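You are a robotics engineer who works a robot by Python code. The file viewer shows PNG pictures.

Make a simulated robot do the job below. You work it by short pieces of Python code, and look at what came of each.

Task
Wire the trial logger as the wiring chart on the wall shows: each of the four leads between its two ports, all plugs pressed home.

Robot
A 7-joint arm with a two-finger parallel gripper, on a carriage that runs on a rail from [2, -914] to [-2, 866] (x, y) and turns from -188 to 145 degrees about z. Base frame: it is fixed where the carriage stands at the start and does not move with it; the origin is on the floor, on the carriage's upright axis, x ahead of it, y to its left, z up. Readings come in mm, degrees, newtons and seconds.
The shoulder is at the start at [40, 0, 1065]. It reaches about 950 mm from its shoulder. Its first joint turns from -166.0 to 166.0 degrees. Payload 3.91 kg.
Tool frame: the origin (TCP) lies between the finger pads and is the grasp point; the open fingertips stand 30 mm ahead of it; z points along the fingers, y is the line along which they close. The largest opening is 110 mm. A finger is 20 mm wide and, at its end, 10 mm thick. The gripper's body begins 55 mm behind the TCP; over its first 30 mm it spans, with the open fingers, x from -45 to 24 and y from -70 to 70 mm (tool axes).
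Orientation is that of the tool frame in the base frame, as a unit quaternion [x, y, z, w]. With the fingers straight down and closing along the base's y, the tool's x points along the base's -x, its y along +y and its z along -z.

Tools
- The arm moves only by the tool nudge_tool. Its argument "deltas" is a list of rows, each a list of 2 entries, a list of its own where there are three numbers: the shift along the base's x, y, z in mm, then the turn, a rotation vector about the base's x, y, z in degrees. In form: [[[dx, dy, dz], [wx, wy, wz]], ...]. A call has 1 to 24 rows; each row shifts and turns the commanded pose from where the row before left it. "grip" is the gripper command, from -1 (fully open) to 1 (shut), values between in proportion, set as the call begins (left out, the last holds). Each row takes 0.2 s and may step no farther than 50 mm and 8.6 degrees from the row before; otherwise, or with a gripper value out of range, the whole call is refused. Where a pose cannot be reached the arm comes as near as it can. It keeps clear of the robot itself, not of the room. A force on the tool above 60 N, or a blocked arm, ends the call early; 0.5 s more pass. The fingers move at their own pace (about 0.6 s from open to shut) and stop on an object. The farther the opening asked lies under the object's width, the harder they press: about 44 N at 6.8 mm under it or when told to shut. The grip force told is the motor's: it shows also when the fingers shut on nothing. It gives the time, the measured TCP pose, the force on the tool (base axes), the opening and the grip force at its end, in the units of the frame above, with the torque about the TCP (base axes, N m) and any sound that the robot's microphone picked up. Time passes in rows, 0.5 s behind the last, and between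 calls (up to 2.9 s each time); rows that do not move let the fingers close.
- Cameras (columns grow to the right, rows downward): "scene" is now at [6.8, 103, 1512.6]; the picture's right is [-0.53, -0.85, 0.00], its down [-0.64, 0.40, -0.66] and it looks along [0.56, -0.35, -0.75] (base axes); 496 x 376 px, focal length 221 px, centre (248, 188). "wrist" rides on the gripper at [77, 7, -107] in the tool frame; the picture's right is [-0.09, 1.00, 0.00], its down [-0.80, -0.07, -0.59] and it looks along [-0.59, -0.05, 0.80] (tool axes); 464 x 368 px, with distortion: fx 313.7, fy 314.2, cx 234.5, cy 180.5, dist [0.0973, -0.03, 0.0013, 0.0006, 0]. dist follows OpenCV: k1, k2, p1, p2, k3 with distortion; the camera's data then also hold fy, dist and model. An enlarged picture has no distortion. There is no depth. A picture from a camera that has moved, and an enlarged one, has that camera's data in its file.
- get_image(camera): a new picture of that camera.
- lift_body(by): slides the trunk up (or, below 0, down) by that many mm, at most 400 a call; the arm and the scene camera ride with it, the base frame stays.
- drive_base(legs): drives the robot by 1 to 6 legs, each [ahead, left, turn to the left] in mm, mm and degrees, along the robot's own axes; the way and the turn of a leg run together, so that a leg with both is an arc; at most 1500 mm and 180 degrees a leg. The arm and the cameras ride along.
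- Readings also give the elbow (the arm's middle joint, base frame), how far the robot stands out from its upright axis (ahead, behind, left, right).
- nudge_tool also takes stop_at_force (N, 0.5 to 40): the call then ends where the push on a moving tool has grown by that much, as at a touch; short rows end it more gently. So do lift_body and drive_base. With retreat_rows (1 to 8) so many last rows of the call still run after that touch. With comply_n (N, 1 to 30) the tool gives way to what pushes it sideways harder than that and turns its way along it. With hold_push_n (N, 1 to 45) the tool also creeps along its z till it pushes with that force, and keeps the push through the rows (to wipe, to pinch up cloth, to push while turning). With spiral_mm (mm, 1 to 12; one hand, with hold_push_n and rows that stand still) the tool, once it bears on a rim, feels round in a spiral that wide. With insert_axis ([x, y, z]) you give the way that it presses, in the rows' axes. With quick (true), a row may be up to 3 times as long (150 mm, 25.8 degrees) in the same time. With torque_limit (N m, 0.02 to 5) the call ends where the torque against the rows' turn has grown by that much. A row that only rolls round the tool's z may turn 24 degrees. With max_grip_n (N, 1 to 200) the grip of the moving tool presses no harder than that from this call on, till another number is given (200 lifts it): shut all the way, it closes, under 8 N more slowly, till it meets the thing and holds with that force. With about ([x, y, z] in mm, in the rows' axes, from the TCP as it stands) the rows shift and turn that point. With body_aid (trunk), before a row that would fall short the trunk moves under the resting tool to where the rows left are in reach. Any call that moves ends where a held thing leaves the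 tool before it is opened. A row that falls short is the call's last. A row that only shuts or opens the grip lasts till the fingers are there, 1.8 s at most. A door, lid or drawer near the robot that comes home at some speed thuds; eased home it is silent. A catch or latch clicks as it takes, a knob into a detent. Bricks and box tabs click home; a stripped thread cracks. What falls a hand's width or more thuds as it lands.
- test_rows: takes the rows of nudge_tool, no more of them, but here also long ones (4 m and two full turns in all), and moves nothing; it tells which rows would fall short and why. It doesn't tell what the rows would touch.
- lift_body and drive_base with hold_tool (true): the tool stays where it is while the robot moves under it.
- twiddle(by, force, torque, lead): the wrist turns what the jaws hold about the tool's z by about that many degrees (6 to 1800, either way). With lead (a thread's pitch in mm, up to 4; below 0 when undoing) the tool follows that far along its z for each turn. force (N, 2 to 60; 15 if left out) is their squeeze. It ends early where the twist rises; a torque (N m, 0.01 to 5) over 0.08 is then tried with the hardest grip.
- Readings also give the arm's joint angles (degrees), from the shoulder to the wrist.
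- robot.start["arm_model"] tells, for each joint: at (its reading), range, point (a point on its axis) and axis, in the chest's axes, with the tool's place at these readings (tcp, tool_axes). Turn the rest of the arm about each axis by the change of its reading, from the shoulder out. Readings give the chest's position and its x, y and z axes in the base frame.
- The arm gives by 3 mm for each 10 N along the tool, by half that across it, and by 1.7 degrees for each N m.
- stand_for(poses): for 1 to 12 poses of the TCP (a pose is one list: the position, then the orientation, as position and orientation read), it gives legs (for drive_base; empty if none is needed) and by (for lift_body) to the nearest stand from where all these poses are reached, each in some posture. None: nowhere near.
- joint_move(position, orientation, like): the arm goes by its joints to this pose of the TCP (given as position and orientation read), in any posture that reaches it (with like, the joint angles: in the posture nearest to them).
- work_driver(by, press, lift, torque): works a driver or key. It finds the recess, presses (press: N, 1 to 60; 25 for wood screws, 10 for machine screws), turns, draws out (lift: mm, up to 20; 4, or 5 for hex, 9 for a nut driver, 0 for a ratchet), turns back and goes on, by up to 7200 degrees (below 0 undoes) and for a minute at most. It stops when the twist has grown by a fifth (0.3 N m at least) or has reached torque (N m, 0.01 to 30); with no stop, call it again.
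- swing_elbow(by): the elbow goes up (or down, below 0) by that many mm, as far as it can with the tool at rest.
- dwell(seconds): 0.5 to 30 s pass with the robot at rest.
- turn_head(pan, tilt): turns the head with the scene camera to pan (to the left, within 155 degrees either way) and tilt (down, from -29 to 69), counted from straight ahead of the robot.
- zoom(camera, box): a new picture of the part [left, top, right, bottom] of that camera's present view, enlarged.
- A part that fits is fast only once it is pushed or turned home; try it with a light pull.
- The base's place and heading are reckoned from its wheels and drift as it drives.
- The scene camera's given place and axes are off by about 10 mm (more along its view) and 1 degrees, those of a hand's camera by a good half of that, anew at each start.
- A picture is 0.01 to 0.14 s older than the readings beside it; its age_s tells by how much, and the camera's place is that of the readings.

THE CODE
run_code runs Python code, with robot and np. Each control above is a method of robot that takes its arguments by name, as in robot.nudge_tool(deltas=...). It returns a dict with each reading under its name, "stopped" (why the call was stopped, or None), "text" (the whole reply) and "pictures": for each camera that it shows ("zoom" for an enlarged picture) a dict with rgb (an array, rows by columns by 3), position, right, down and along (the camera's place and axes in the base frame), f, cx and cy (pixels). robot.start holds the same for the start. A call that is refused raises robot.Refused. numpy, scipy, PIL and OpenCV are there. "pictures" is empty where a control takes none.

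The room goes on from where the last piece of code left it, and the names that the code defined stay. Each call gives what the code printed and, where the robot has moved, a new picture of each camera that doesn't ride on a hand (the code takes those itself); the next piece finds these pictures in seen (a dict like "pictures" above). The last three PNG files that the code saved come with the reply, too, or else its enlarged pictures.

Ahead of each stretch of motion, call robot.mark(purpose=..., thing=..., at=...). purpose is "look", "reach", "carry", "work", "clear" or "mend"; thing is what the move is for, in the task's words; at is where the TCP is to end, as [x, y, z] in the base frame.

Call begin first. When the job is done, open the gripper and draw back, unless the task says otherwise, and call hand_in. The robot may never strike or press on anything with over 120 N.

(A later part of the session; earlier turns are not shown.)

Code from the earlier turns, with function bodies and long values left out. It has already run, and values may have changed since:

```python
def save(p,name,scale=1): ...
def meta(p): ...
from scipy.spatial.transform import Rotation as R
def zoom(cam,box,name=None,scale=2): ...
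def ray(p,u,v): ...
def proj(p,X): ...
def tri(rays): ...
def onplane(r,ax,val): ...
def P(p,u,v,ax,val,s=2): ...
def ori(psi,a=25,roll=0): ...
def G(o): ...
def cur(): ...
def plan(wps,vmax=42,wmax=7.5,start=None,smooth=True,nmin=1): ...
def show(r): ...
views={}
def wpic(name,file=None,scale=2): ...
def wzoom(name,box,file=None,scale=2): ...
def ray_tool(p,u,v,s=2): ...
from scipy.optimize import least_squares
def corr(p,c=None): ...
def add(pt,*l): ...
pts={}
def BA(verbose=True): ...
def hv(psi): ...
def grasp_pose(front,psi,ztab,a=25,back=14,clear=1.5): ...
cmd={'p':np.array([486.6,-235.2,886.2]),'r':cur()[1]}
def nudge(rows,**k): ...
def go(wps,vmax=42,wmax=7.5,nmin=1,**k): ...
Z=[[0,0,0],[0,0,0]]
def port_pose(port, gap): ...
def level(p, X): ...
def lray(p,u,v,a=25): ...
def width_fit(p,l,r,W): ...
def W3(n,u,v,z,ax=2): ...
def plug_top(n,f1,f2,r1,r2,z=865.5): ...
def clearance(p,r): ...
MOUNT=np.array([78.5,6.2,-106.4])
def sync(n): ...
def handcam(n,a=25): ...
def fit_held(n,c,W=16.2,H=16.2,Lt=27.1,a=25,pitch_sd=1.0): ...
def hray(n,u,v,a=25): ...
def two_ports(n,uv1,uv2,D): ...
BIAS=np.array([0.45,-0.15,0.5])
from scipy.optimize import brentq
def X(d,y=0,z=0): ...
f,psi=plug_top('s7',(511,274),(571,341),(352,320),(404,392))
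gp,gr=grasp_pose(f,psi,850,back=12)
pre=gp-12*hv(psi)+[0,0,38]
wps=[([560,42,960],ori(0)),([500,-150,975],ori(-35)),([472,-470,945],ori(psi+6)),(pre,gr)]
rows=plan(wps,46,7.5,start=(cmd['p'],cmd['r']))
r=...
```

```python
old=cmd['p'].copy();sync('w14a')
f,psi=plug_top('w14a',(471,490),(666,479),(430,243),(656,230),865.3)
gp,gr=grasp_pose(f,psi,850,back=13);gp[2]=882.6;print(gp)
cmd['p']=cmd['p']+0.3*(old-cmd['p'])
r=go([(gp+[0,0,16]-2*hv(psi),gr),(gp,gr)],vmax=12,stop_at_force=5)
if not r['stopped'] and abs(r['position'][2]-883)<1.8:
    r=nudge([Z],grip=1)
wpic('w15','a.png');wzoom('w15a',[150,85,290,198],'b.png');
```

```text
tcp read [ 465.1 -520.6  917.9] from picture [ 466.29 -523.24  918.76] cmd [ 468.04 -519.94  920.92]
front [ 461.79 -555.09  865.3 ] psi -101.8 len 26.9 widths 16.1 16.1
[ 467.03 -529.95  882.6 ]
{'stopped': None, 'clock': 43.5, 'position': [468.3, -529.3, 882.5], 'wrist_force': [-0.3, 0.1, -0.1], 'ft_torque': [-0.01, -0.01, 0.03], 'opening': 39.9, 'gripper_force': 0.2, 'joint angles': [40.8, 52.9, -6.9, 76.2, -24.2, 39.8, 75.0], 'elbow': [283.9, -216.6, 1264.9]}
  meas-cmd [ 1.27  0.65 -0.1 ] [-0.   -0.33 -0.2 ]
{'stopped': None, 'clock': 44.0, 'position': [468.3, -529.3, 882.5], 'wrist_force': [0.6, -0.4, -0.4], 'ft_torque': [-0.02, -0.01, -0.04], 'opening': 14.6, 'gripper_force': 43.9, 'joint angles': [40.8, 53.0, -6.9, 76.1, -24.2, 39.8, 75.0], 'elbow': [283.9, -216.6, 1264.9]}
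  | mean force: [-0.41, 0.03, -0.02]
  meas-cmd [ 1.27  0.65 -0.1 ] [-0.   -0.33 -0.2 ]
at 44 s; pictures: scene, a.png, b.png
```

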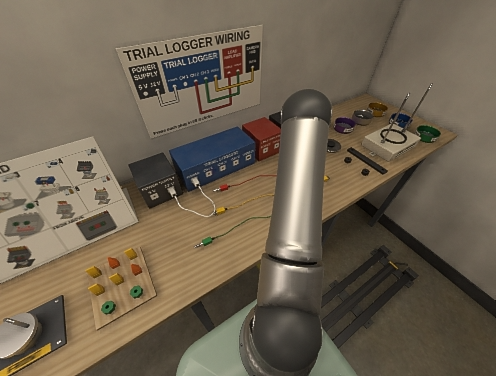

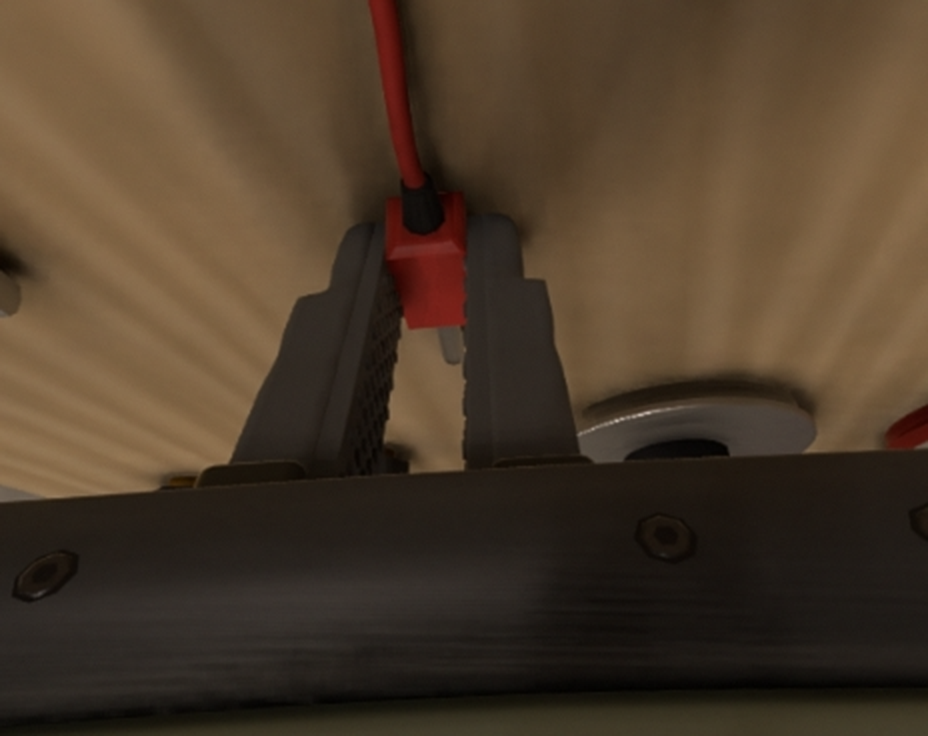

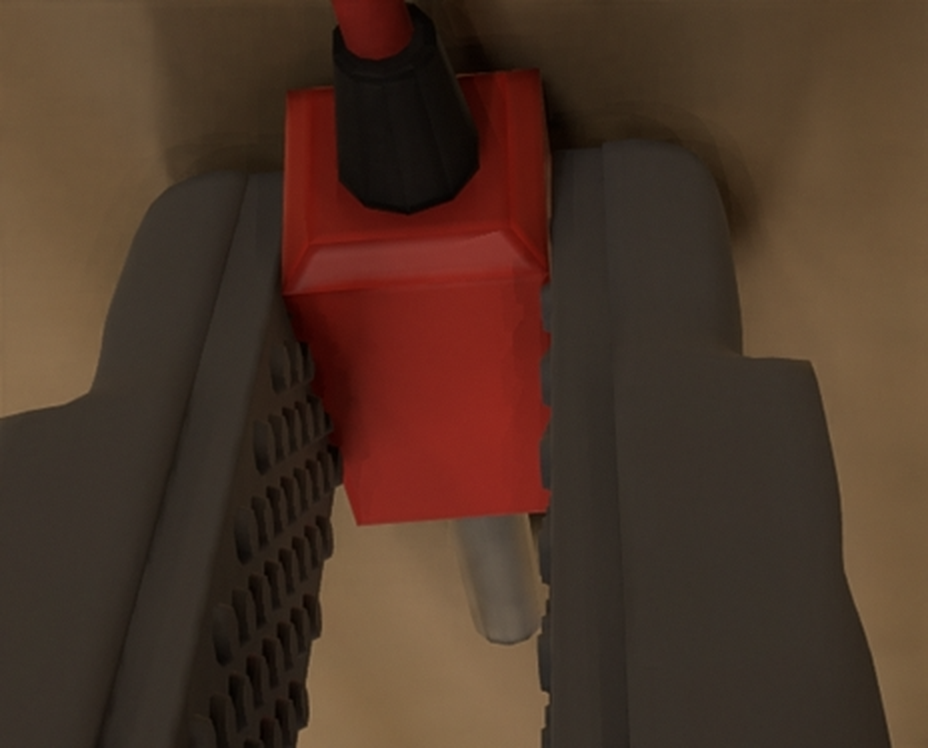

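```python
h=fit_held('w15a',{'trl':(282,294),'trr':(549,275),'brl':(287,92),'brr':(541,69),'tfl':(358,526)})
hold={'fwd':h[0]+BIAS[0],'down':-(h[2]+BIAS[2])}
sync('w15a')
robot.mark(purpose='carry',thing='red lead, right plug to FORCE',at=port_pose('FORCE',0).tolist())
tp=port_pose('FORCE',45)
r=go([(cmd['p']+[0,3,38],ori(-95)),([485,-460,935],ori(-45)),([510,-385,930],ori(-5)),(tp,ori(0))])
wpic('w16','a.png');wzoom('w16a',[150,85,290,198],'b.png');views['s9']=zoom('scene',[195,150,295,225],'c.png');
```

```text
w15a top-front-edge axis point [ 26.47  -0.15 -25.44] rot [-0.09 -0.07  0.4 ] rms 0.76
tcp read [ 468.3 -529.3  882.5] from picture [ 468.79 -530.4   883.18] cmd [ 467.03 -529.95  882.6 ]
{'stopped': None, 'clock': 47.4, 'position': [532.1, -374.6, 928.0], 'wrist_force': [-0.8, -0.5, -0.2], 'ft_torque': [-0.03, -0.03, 0.0], 'opening': 14.6, 'gripper_force': 44.8, 'joint angles': [74.9, 49.2, 47.8, 95.4, -34.5, 31.1, -17.6], 'elbow': [145.2, -285.9, 1293.6]}
  meas-cmd [-0.58  1.53  1.13] [-0.36  0.04  0.04]
at 48 s; pictures: scene, a.png, b.png, c.png
```

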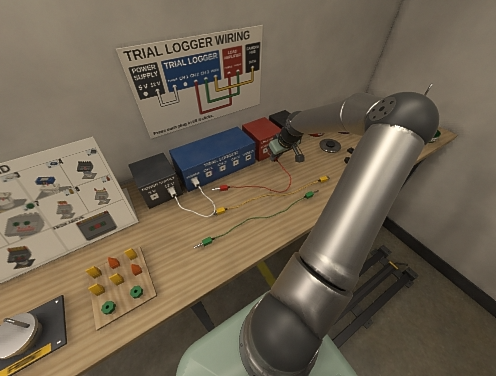

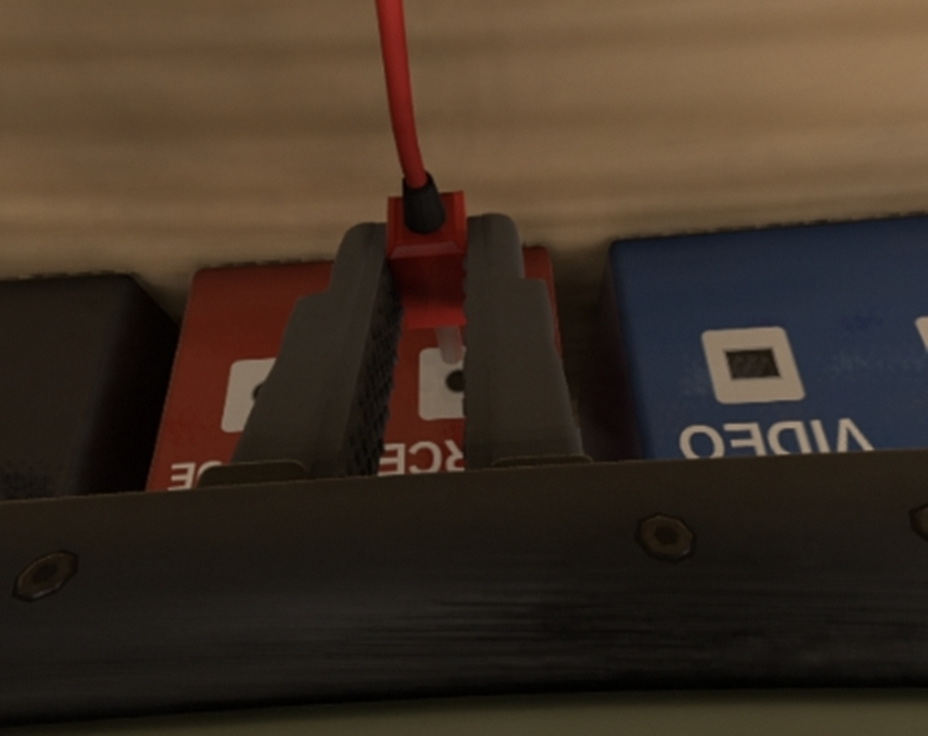

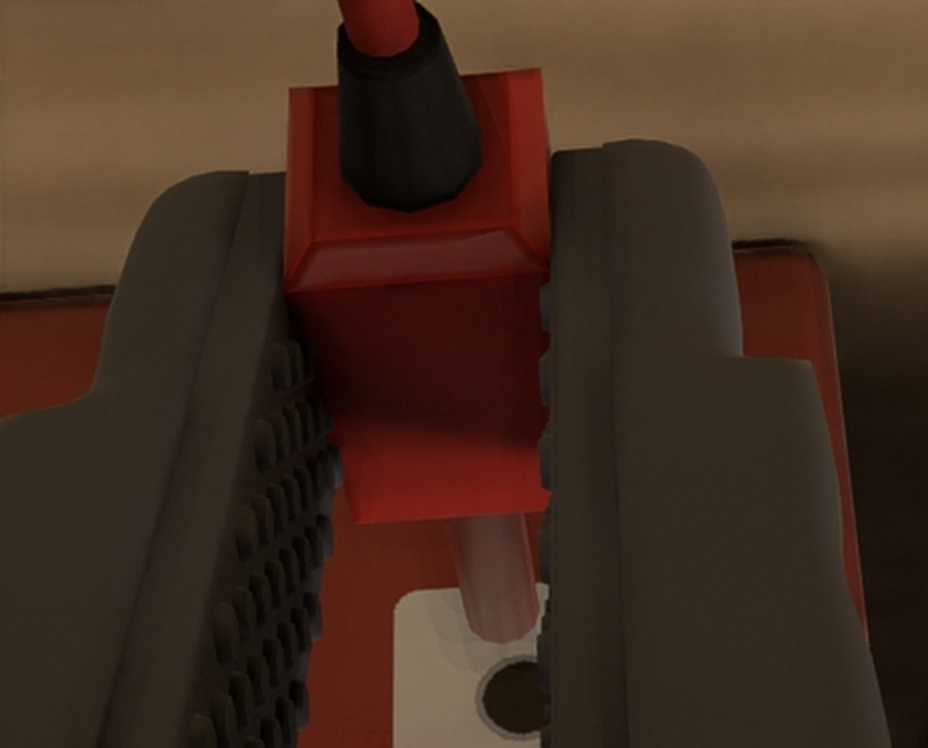

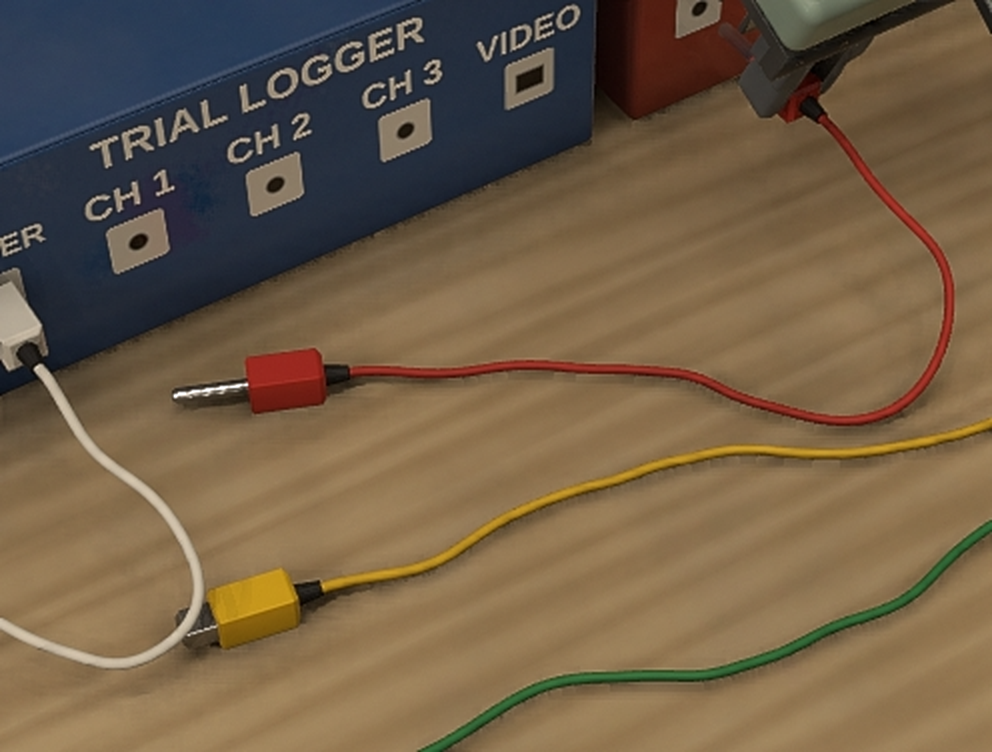

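```python
sync('w16a')
h=fit_held('w16a',{'trl':(284,292),'trr':(550,273),'brl':(289,88),'brr':(542,68),'tfl':(356,524)})
r1,r2=hray('w16a',521,697),hray('w16',752,364)
D=pts['VIDEO'][1]-pts['FORCE'][1]
x=brentq(lambda x:np.linalg.norm(onplane(r1,0,x)-onplane(r2,0,x))-D,0,200);print(D,onplane(r1,0,x),onplane(r2,0,x))
print(onplane(r1,0,604.8-cmd['p'][0]),'plug',h[:3]+BIAS)
q=handcam('w16a')
for L in (28,30,32): print(L,proj(q,h[:3]+BIAS+[L,0,0])*2,proj(q,h[:3]+BIAS+[L,0,2.2])*2)
print('pin centre line',onplane(hray('w16a',502,615),2,h[2]+BIAS[2]))
```

```text
tcp read [ 532.1 -374.6  928. ] from picture [ 533.37 -374.52  927.1 ] cmd [ 532.68 -376.13  926.87]
w16a top-front-edge axis point [ 26.49  -0.26 -25.62] rot [-0.06 -0.05 -0.03] rms 0.55
87.14302596500465 [ 71.84  -0.48 -25.32] [ 71.84  86.66 -24.83]
[ 72.07  -0.5  -25.43] plug [ 26.94  -0.41 -25.12]
28 [502.96 611.27] [503.53 634.07]
30 [505.29 622.33] [505.87 644.96]
32 [507.58 633.17] [508.17 655.64]
pin centre line [ 55.49  -0.59 -25.12]
at 48 s; pictures: none, as the robot has not moved
```

```python
robot.mark(purpose='work',thing='red lead, plug into FORCE',at=port_pose('FORCE',0).tolist())
r=nudge([X(4,0,-0.1),X(4,0,-0.1),X(4)]+[X(2)]*3+[X(4)]*5+[X(2.5)]*2+[X(1.5)]*4,stop_at_force=20)
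wpic('w17','a.png');
```

```text
{'stopped': None, 'clock': 51.5, 'position': [577.5, -373.6, 928.3], 'wrist_force': [-9.4, 2.0, 2.2], 'ft_torque': [0.07, 0.12, 0.08], 'opening': 14.6, 'gripper_force': 43.6, 'joint angles': [68.6, 52.7, 46.2, 86.9, -34.2, 34.9, -16.9], 'elbow': [181.3, -286.1, 1274.9]}
  meas-cmd [-4.23  0.96  0.95] [0.11 0.36 0.02]
at 52 s; pictures: scene, a.png
```

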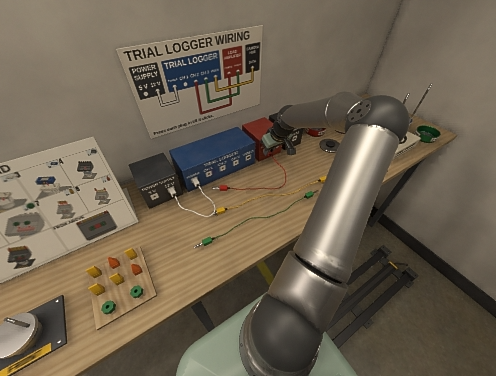

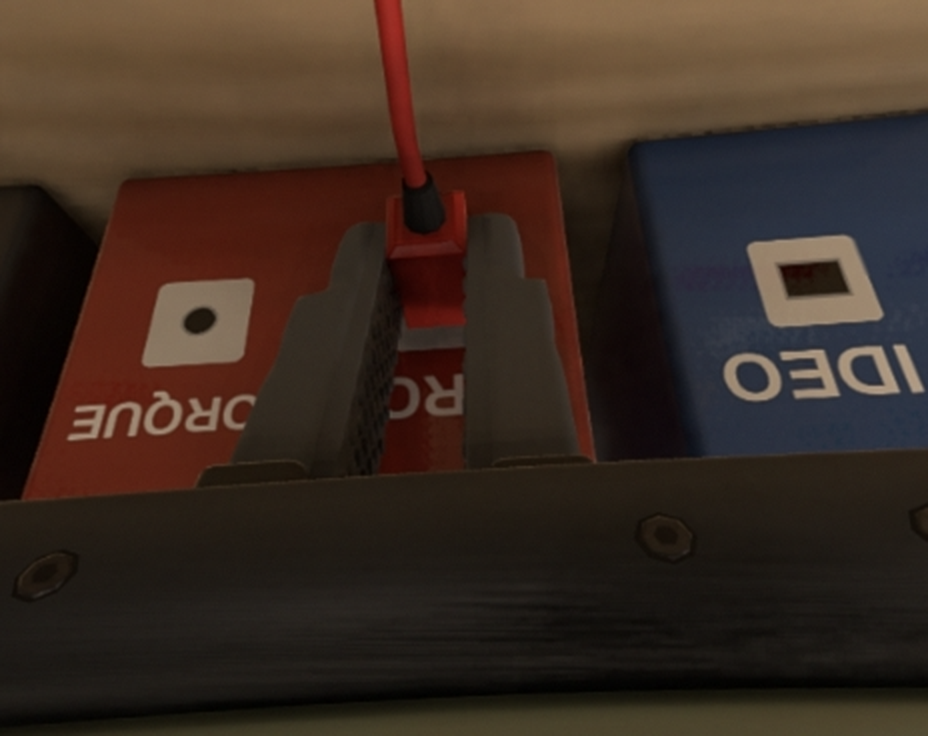

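```python
r=nudge([X(1.5,-0.2,0),X(1.5,-0.2,0)],stop_at_force=16)
wpic('w18','a.png');
```

```text
{'stopped': None, 'clock': 52.2, 'position': [579.8, -374.8, 926.9], 'wrist_force': [-10.6, 4.0, 2.4], 'ft_torque': [0.11, 0.12, 0.18], 'opening': 14.6, 'gripper_force': 43.8, 'joint angles': [68.3, 53.0, 46.1, 86.4, -34.2, 35.2, -17.0], 'elbow': [182.4, -287.7, 1273.1]}
  | heard: snap
  meas-cmd [-4.93  0.16 -0.45] [0.2  0.47 0.16]
at 52 s; pictures: scene, a.png
```

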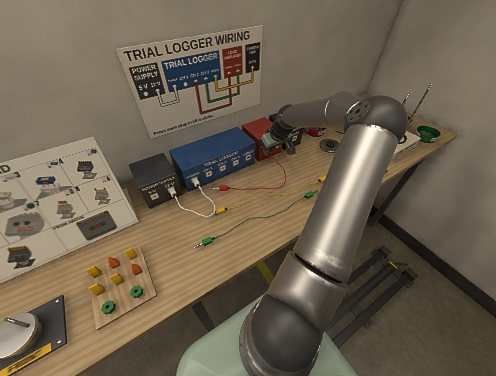

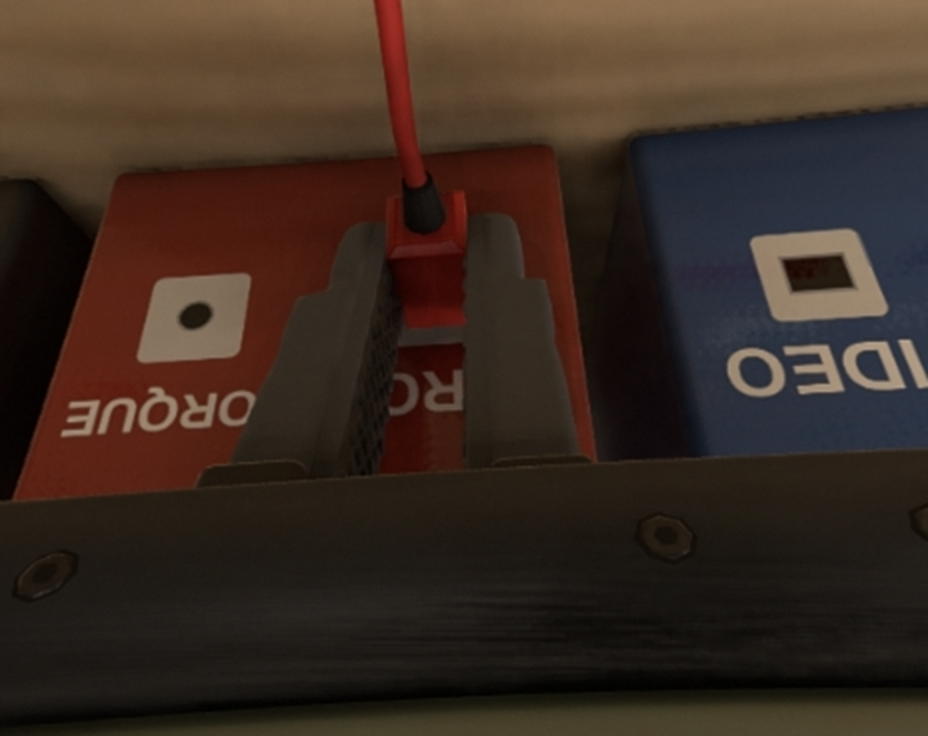

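```python
r=nudge([X(-2.4,0.3,0.1),X(-2.4,0.3,0.1),Z,Z])
views['s10']=zoom('scene',[207,175,240,200],'a.png')
```

```text
{'stopped': None, 'clock': 53.1, 'position': [579.6, -374.6, 926.7], 'wrist_force': [-0.2, 0.4, -0.3], 'ft_torque': [0.03, 0.0, 0.06], 'opening': 14.6, 'gripper_force': 44.0, 'joint angles': [68.5, 52.6, 46.0, 87.0, -34.2, 34.4, -16.7], 'elbow': [183.2, -284.0, 1275.9]}
  | mean force: [-0.32, 0.27, -0.68]
  meas-cmd [-0.33 -0.24 -0.85] [ 0. -0. -0.]
at 53 s; pictures: scene, a.png
```

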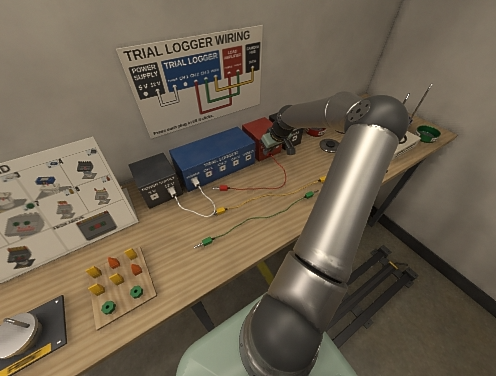

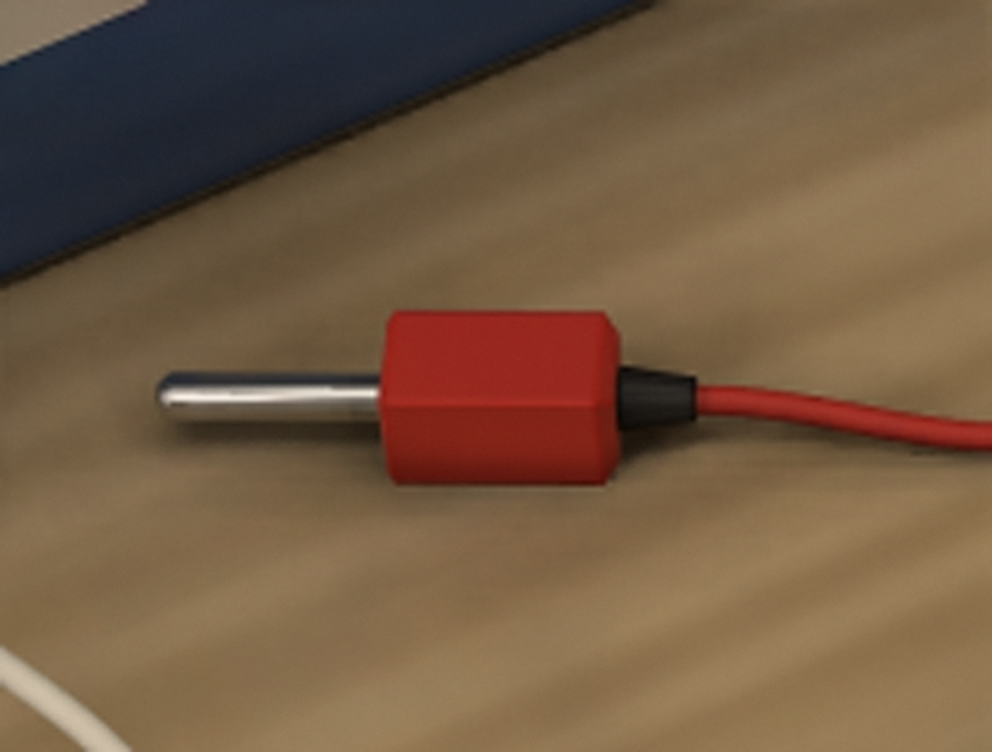

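```python
r=nudge([X(-1.5),Z,Z])
f,psi=plug_top('s10',(394,311),(390,405),(603,312),(598,405))
for a in (25,30,35):
    gp,gr=grasp_pose(f,psi,850,a=a,back=13);print(a,gp,clearance(gp,gr))
```

```text
{'stopped': None, 'clock': 53.8, 'position': [579.5, -374.7, 926.5], 'wrist_force': [3.9, 1.3, -1.1], 'ft_torque': [0.02, -0.02, 0.07], 'opening': 14.6, 'gripper_force': 43.4, 'joint angles': [68.7, 52.7, 46.2, 87.2, -34.2, 34.1, -17.0], 'elbow': [181.4, -284.4, 1274.8]}
  | mean force: [3.69, 1.35, -0.82]
  meas-cmd [ 1.07 -0.34 -1.05] [ 0.11 -0.11  0.03]
front [ 552.33 -125.7   865.5 ] psi 57.2 len 26.8 widths 16.4 16.2
25 [ 538.43 -147.29  882.92] -2.7910915680923836
30 [ 537.18 -149.24  882.48] 1.7490468506523484
35 [ 535.98 -151.1   881.81] 6.274652370135982
at 54 s; pictures: scene
```

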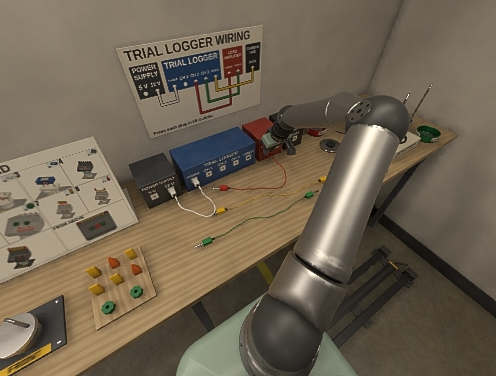

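```python
def grasp_off(f,psi,dpsi,a,back=13):
    c=np.array(f)-13.5*hv(psi);return grasp_pose(c+13.5*hv(psi+dpsi),psi+dpsi,850,a=a,back=back)
gp,gr=grasp_off(f,psi,-9,30,back=14);print(gp,clearance(gp,gr))
pre=gp-12*hv(psi-9)+[0,0,38]
wps=[([562,-375,958],ori(0)),([522,-230,955],ori(30,28)),([523,-165,938],gr),(pre,gr)]
robot.mark(purpose='clear',thing='red lead, plug in FORCE',at=[562,-375,958])
r=nudge([Z],grip=G(40))
robot.mark(purpose='reach',thing='red lead, left plug',at=gp.tolist())
r=go(wps,vmax=38)
wpic('w19','a.png');wzoom('w19a',[140,40,280,153],'b.png');
```

```text
[ 534.7  -148.61  882.48] 9.443636693665098
{'stopped': None, 'clock': 54.8, 'position': [579.6, -374.8, 926.5], 'wrist_force': [0.0, -0.4, 0.0], 'ft_torque': [0.0, -0.03, -0.01], 'opening': 39.9, 'gripper_force': 0.0, 'joint angles': [68.7, 52.7, 46.2, 87.1, -34.1, 34.2, -17.0], 'elbow': [181.5, -287.0, 1273.9]}
  | mean force: [0.06, 0.19, -0.07]
  meas-cmd [ 1.17 -0.44 -1.05] [ 0.11 -0.22  0.03]
{'stopped': None, 'clock': 57.3, 'position': [525.9, -160.2, 916.7], 'wrist_force': [0.4, -0.5, 0.0], 'ft_torque': [0.02, -0.05, 0.0], 'opening': 39.9, 'gripper_force': 0.1, 'joint angles': [76.6, 55.6, 65.7, 111.0, -36.0, 35.0, -47.6], 'elbow': [145.6, -305.1, 1267.0]}
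  meas-cmd [-0.81 -2.64 -3.78] [-0.06  0.25 -0.06]
at 57 s; pictures: scene, a.png, b.png
```

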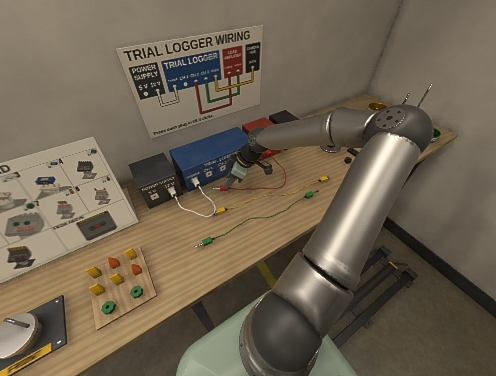

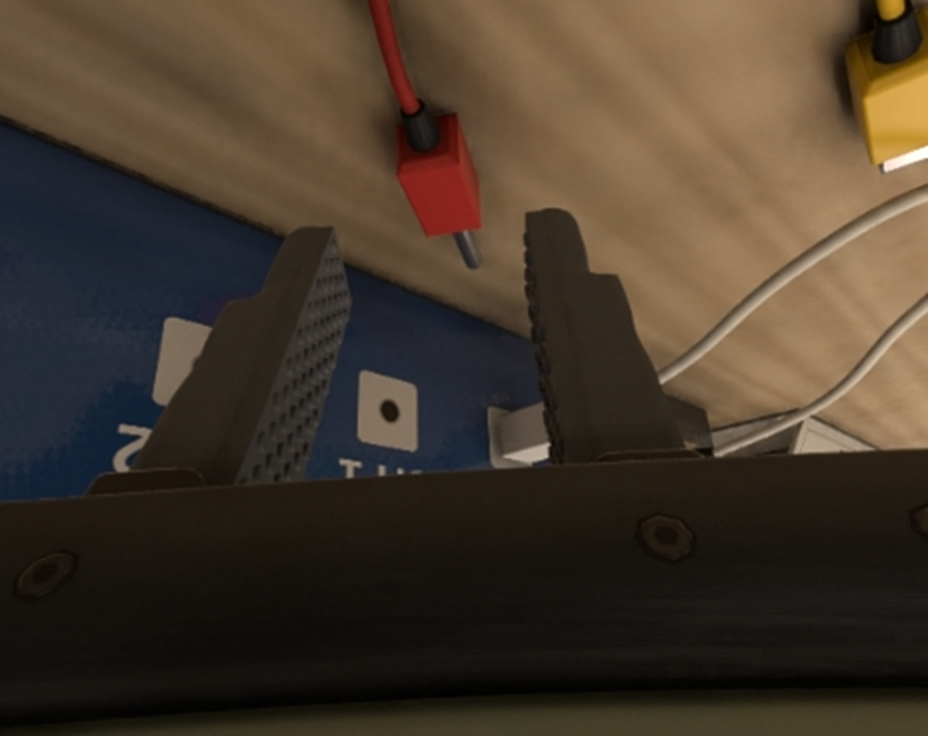

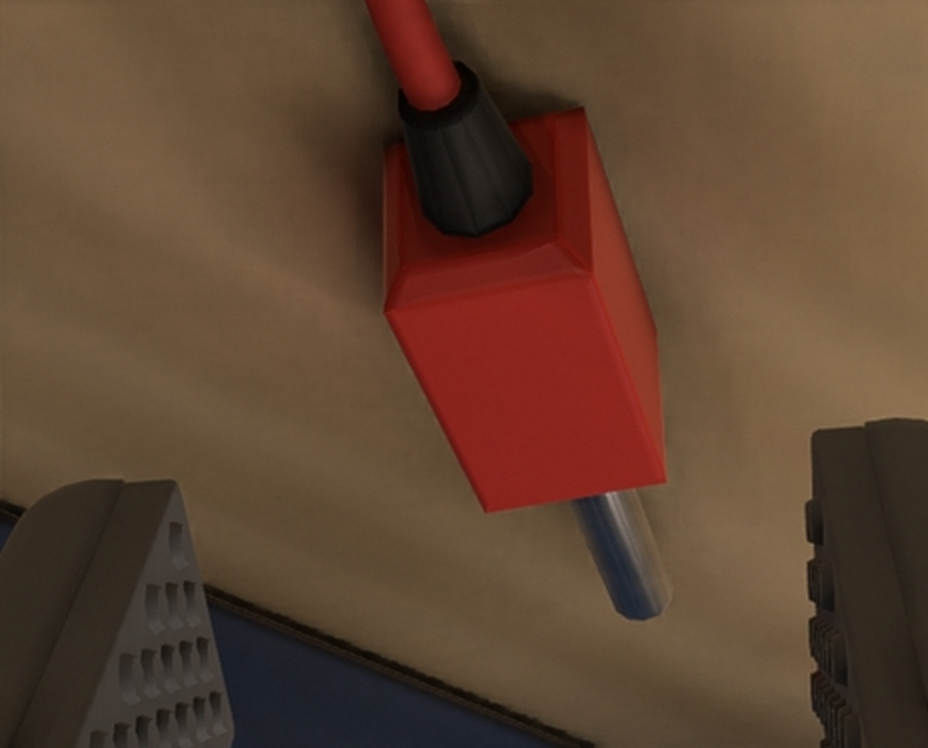

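```python
old=cmd['p'].copy();sync('w19a')
f,psi=plug_top('w19a',(486,514),(666,483),(384,313),(593,275),865.3)
gp,gr=grasp_off(f,psi,-8.5,30,back=13.5);gp[2]=882.1;print(gp,clearance(gp,gr))
cmd['p']=cmd['p']+0.3*(old-cmd['p'])
if clearance(gp,gr)>6:
    r=go([(gp+[0,0,16]-2*hv(psi),gr),(gp,gr)],vmax=12,stop_at_force=5)
    if not r['stopped'] and abs(r['position'][2]-882.3)<1.8:
        r=nudge([Z],grip=1)
    wpic('w20','a.png');wzoom('w20a',[150,85,290,198],'b.png');
```

```text
tcp read [ 525.9 -160.2  916.7] from picture [ 525.19 -158.48  919.23] cmd [ 526.71 -157.56  920.48]
front [ 552.71 -125.08  865.3 ] psi 56.5 len 26.9 widths 15.8 16.0
[ 535.23 -147.5   882.1 ] 9.05785986092701
{'stopped': None, 'clock': 59.4, 'position': [535.1, -147.7, 885.1], 'wrist_force': [-0.8, 0.3, 0.2], 'ft_torque': [-0.04, -0.02, 0.01], 'opening': 39.9, 'gripper_force': 0.0, 'joint angles': [72.9, 58.5, 61.8, 111.0, -40.0, 30.4, -44.9], 'elbow': [170.0, -309.4, 1250.8]}
  meas-cmd [-0.13 -0.2   3.  ] [ 0.18 -0.28  0.14]
at 59 s; pictures: scene, a.png, b.png
```

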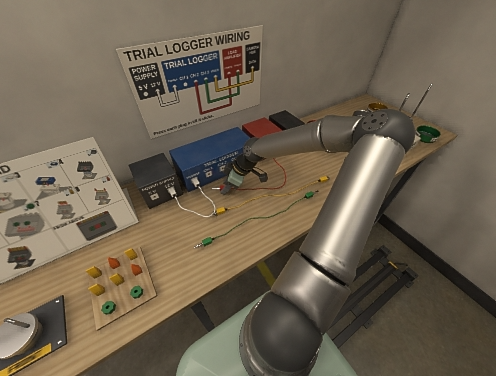

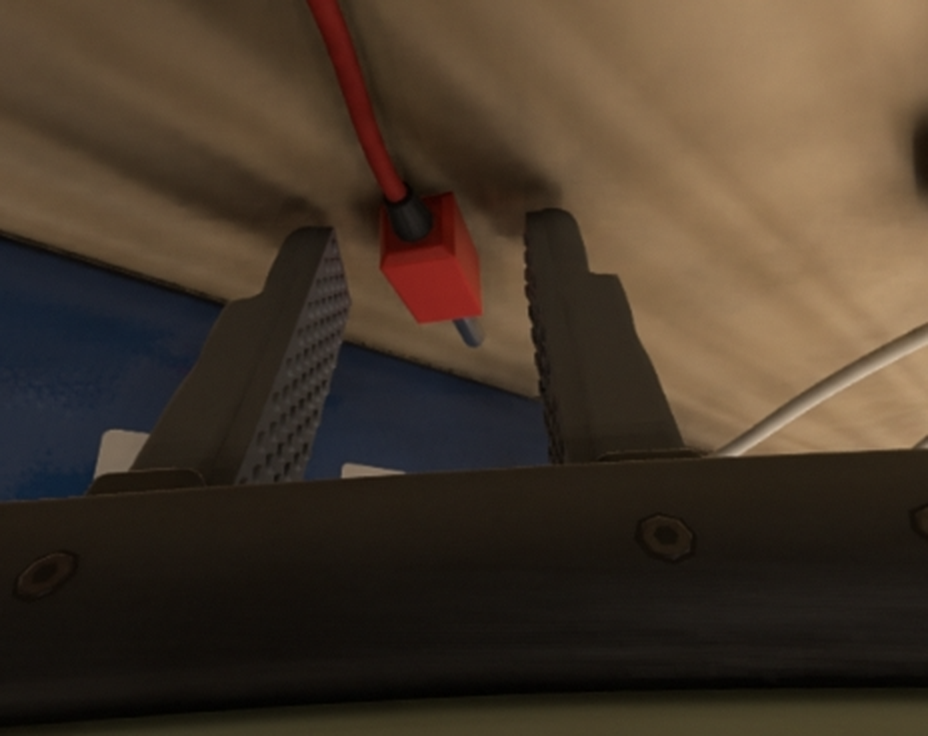

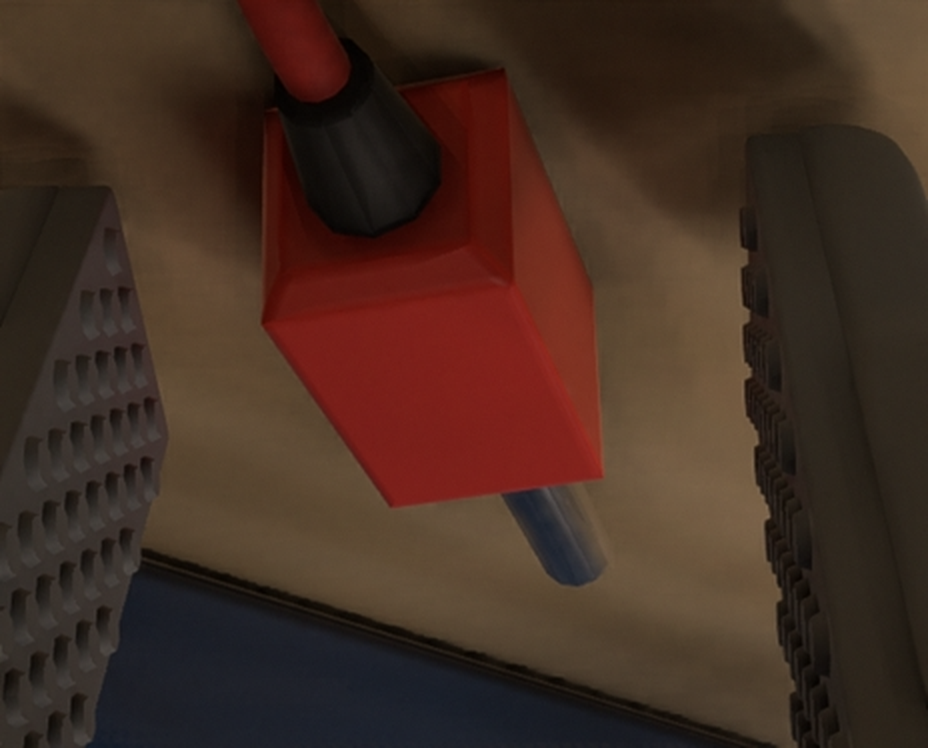

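```python
def fit_held(n,c,W=16.2,H=16.2,Lt=27.1,a=25,pitch_sd=1.0,yaw_sd=0.5):
    q=handcam(n,a)
    mod={'trl':[-Lt,-W/2,H/2],'trr':[-Lt,W/2,H/2],'brl':[-Lt,-W/2,-H/2],'brr':[-Lt,W/2,-H/2],'tfl':[0,-W/2,H/2],'tfr':[0,W/2,H/2]}
    def res(x):
        Rr=R.from_rotvec(x[3:6],degrees=True);o=[]
        for k,uv in c.items(): o+=list((proj(q,x[:3]+Rr.apply(mod[k]))*2+.5-uv)/1.0)
        return np.r_[o,x[3]/0.5,x[4]/pitch_sd,x[5]/yaw_sd]
    s=least_squares(res,[24,0,-25,0,0,0]);print(n,'top-front-edge axis point',s.x[:3],'rot',s.x[3:],'rms',np.sqrt(np.mean(s.fun**2)).round(2));return s.x
h=fit_held('w20a',{'trl':(262,324),'trr':(514,284),'brl':(265,110),'brr':(504,69),'tfl':(391,508),'tfr':(603,476)},a=30,yaw_sd=20)
p=views['w20a'];print(p['position']-p['rot'].apply(MOUNT))
print('lowest finger corner above table',(-30*np.cos(np.radians(30))-10*.5)-(h[2]+0.5-8))
```

```text
w20a top-front-edge axis point [ 31.36   1.46 -26.75] rot [-0.1   0.31  8.66] rms 0.67
[ 535.8  -146.28  884.78]
lowest finger corner above table 3.2700102429478193
at 59 s; pictures: none, as the robot has not moved
```

```python
d=2.0*hv(48)+[0,0,-1.8]
r=nudge([[d.tolist(),[0,0,0]]],stop_at_force=5)
r=nudge([Z],grip=1)
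wpic('w21','a.png');wzoom('w21a',[150,85,290,198],'b.png');
```

```text
{'stopped': None, 'clock': 60.0, 'position': [536.6, -146.0, 880.3], 'wrist_force': [-0.4, -0.2, 0.8], 'ft_torque': [0.02, 0.0, 0.03], 'opening': 39.9, 'gripper_force': 0.1, 'joint angles': [72.4, 58.6, 61.5, 111.0, -40.1, 30.1, -44.6], 'elbow': [171.3, -307.7, 1252.8]}
  meas-cmd [ 0.03  0.01 -0.  ] [ 0.18 -0.28  0.14]
{'stopped': None, 'clock': 60.6, 'position': [536.6, -146.2, 880.5], 'wrist_force': [0.3, -0.9, -0.4], 'ft_torque': [0.0, -0.04, -0.02], 'opening': 14.7, 'gripper_force': 44.2, 'joint angles': [72.4, 58.5, 61.5, 111.0, -40.1, 30.1, -44.6], 'elbow': [171.3, -307.7, 1252.8]}
  | mean force: [0.18, -0.04, 0.11]
  meas-cmd [ 0.03 -0.19  0.2 ] [ 0.18 -0.28  0.14]
at 61 s; pictures: scene, a.png, b.png
```

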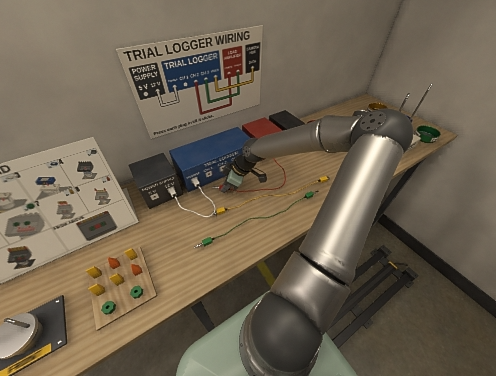

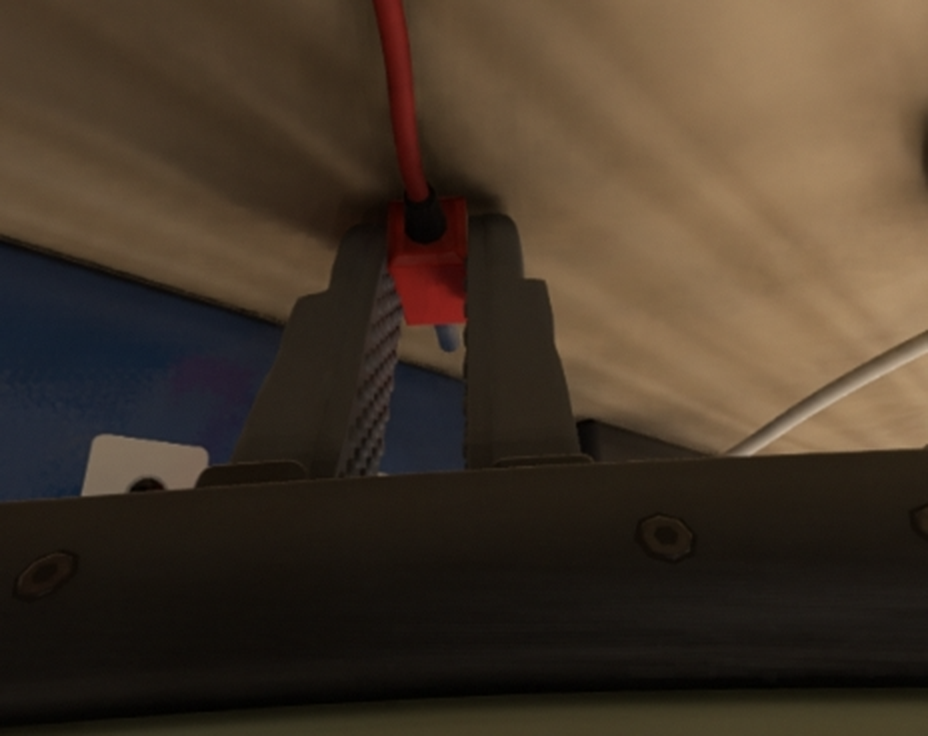

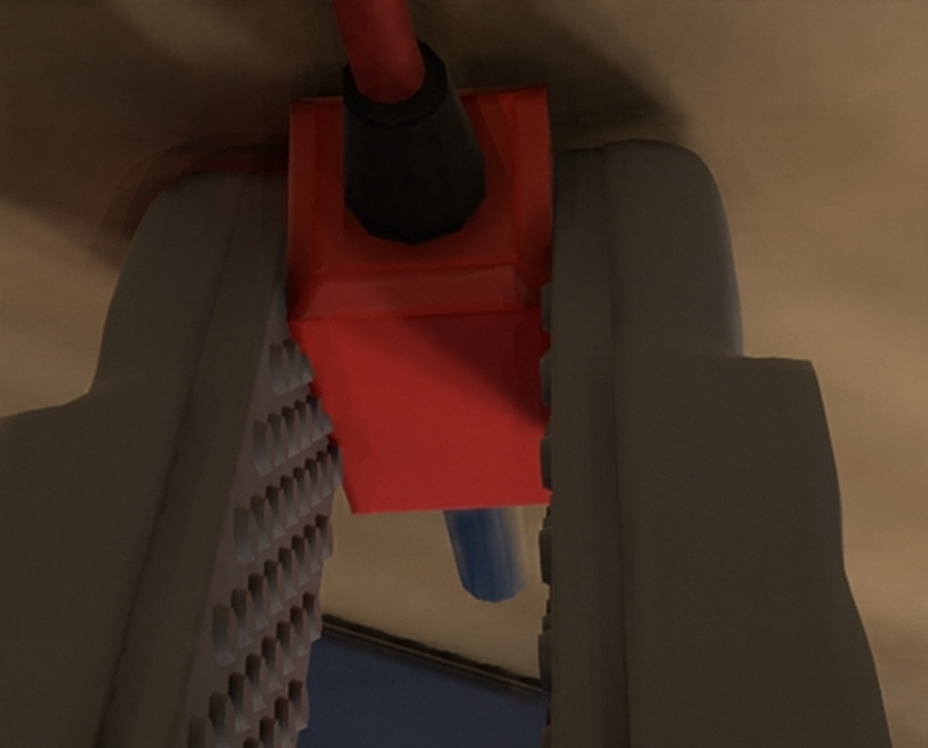

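```python
h=fit_held('w21a',{'trl':(288,322),'brl':(291,101),'brr':(546,86),'tfl':(353,514)},a=30)
hold={'fwd':h[0]+BIAS[0],'down':-(h[2]+BIAS[2])}
sync('w21a')
robot.mark(purpose='carry',thing='red lead, left plug to CH 2',at=port_pose('CH2',0).tolist())
tp=port_pose('CH2',45)
r=go([(cmd['p']+[-4,-3,22],ori(44,30)),([523,-163,922],ori(12,30)),(tp,ori(0,30))],vmax=20)
wpic('w22','a.png');wzoom('w22a',[150,85,290,198],'b.png');
```

```text
w21a top-front-edge axis point [ 29.59  -0.63 -24.76] rot [ 0.47  0.68 -0.97] rms 0.77
tcp read [ 536.6 -146.2  880.5] from picture [ 535.5  -142.98  882.18] cmd [ 536.57 -146.01  880.3 ]
{'stopped': None, 'clock': 62.9, 'position': [530.0, -169.1, 926.1], 'wrist_force': [0.6, 0.2, 0.8], 'ft_torque': [0.04, 0.01, 0.01], 'opening': 14.5, 'gripper_force': 44.2, 'joint angles': [49.9, 29.7, 31.1, 122.1, -26.2, 5.2, -0.3], 'elbow': [195.9, -153.9, 1383.0]}
  meas-cmd [ 0.76 -0.37 -0.12] [0.11 0.34 0.03]
at 63 s; pictures: scene, a.png, b.png
```

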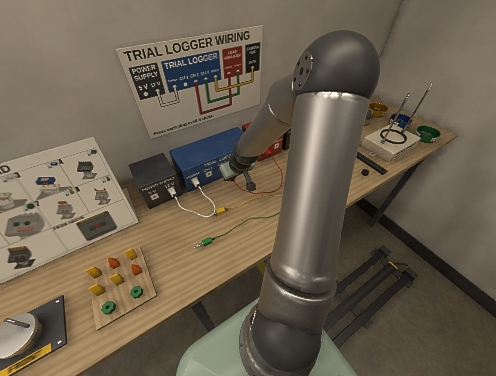

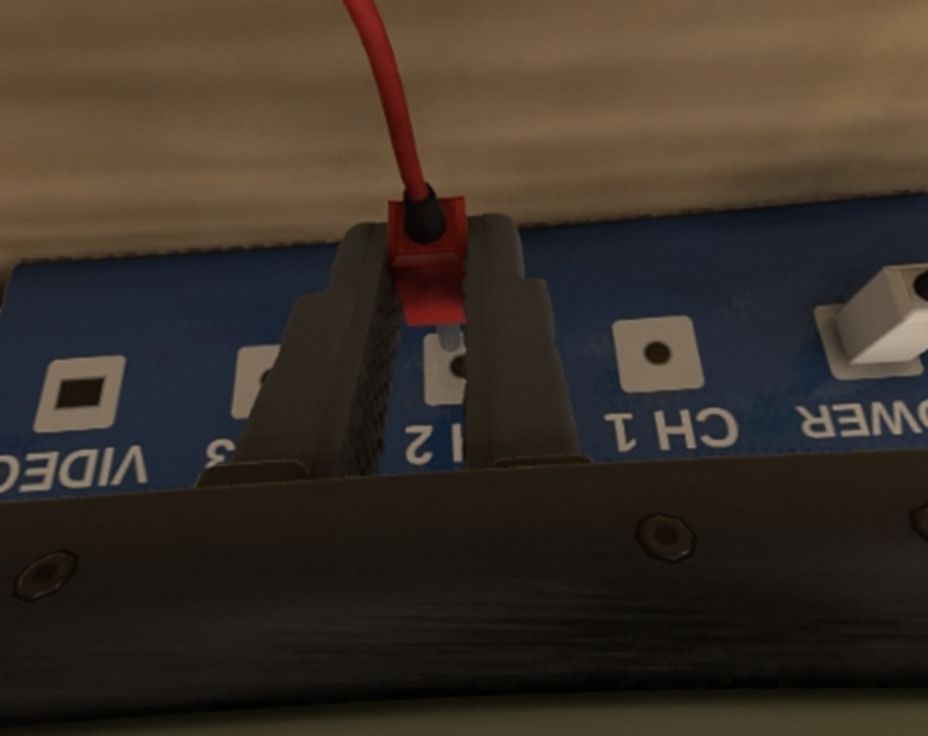

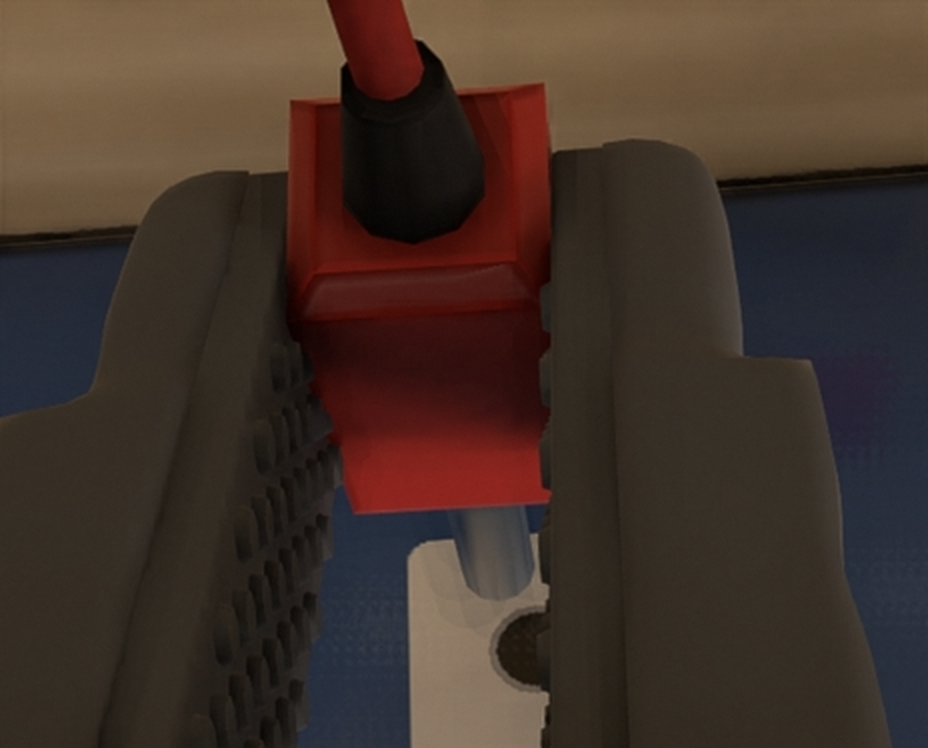

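```python
sync('w22a')
h=fit_held('w22a',{'trl':(288,321),'brl':(290,100),'brr':(544,83),'tfl':(354,515)},a=30)
r0,r1,r2=hray('w22a',535,649,30),hray('w22',657,353,30),hray('w22',81,392,30)
D=pts['CH1'][1]-pts['VIDEO'][1]
x=brentq(lambda x:np.linalg.norm(onplane(r1,0,x)-onplane(r2,0,x))-D,0,200);print(D,onplane(r0,0,x),onplane(r1,0,x),onplane(r2,0,x))
print(onplane(r0,0,605-cmd['p'][0]),'plug',h[:3]+BIAS)
q=handcam('w22a',30)
for L in (30,): print(L,proj(q,h[:3]+BIAS+[L,0,0])*2,proj(q,h[:3]+BIAS+[L,0,2.2])*2)
print('pin centre line',onplane(hray('w22a',498,575,30),2,h[2]+BIAS[2]))
```

```text
tcp read [ 530.  -169.1  926.1] from picture [ 529.77 -169.03  926.37] cmd [ 529.24 -168.73  926.22]
w22a top-front-edge axis point [ 29.36  -0.56 -24.63] rot [ 0.09  0.41 -0.8 ] rms 0.57
180.55296467895153 [ 76.02   0.83 -24.6 ] [ 76.02  60.96 -24.91] [  76.02 -119.59  -24.81]
[ 75.12   0.9  -24.22] plug [ 29.81  -0.71 -24.13]
30 [501.39 583.88] [502.16 606.96]
pin centre line [ 57.81  -0.85 -24.13]
at 63 s; pictures: none, as the robot has not moved
```

```python
robot.mark(purpose='work',thing='red lead, plug into CH 2',at=port_pose('CH2',0).tolist())
r=nudge([X(4,0.9,-0.2),X(4,0.85,-0.15),X(4)]+[X(2)]*3+[X(4)]*5+[X(2.5)]*3+[X(1.5)]*4,stop_at_force=20)
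wpic('w23','a.png');
```

```text
{'stopped': None, 'clock': 66.9, 'position': [576.5, -167.4, 926.6], 'wrist_force': [-12.9, 1.8, 3.8], 'ft_torque': [0.04, 0.01, 0.09], 'opening': 14.5, 'gripper_force': 44.3, 'joint angles': [43.8, 33.8, 28.3, 113.5, -25.7, 9.2, 1.0], 'elbow': [222.1, -151.8, 1362.2]}
  | heard: snap
  meas-cmd [-4.88 -0.08  0.72] [-0.11  0.22 -0.03]
at 67 s; pictures: scene, a.png
```

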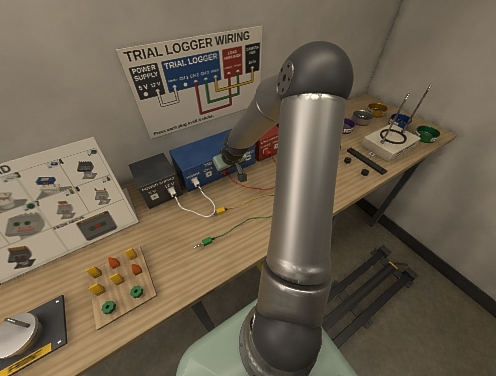

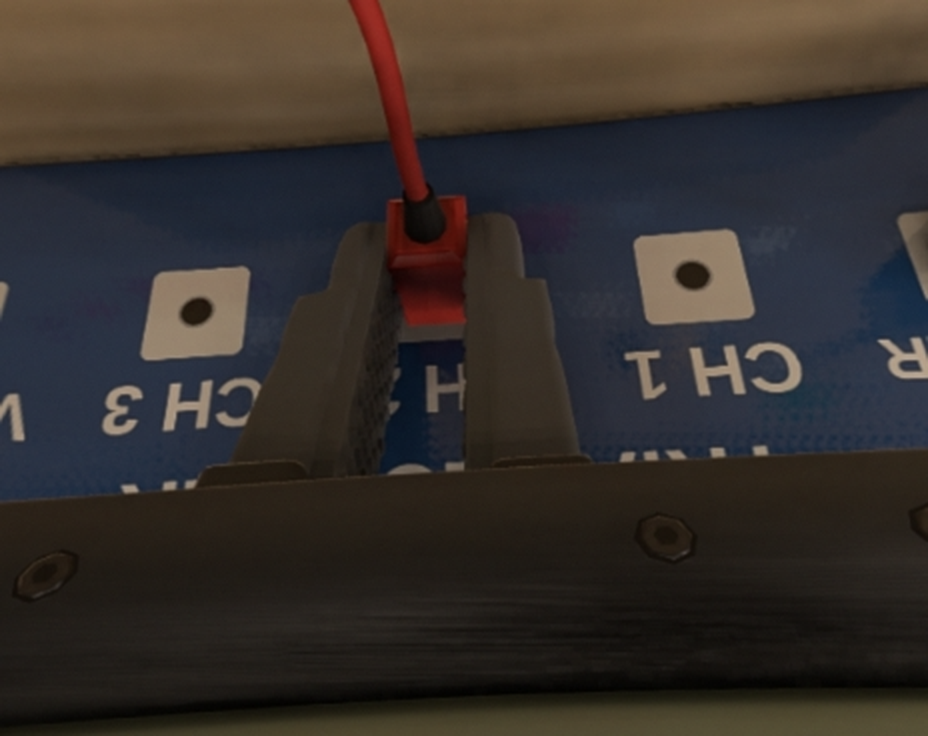

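```python
r=nudge([X(-3.1,0.1,0.1),X(-3.1,0.1,0.1),Z,Z])
views['s11']=zoom('scene',[203,197,236,222],'a.png');views['s12']=zoom('scene',[180,160,300,251],'b.png')
```

```text
{'stopped': None, 'clock': 67.8, 'position': [576.3, -167.2, 926.3], 'wrist_force': [2.8, -0.5, -0.9], 'ft_torque': [0.01, -0.04, 0.05], 'opening': 14.5, 'gripper_force': 44.7, 'joint angles': [43.7, 33.5, 28.0, 114.1, -25.7, 8.2, 1.1], 'elbow': [223.8, -151.7, 1365.5]}
  | mean force: [2.92, 0.75, -0.63]
  meas-cmd [ 1.12 -0.08  0.22] [-0.08 -0.36 -0.14]
at 68 s; pictures: scene, a.png, b.png
```

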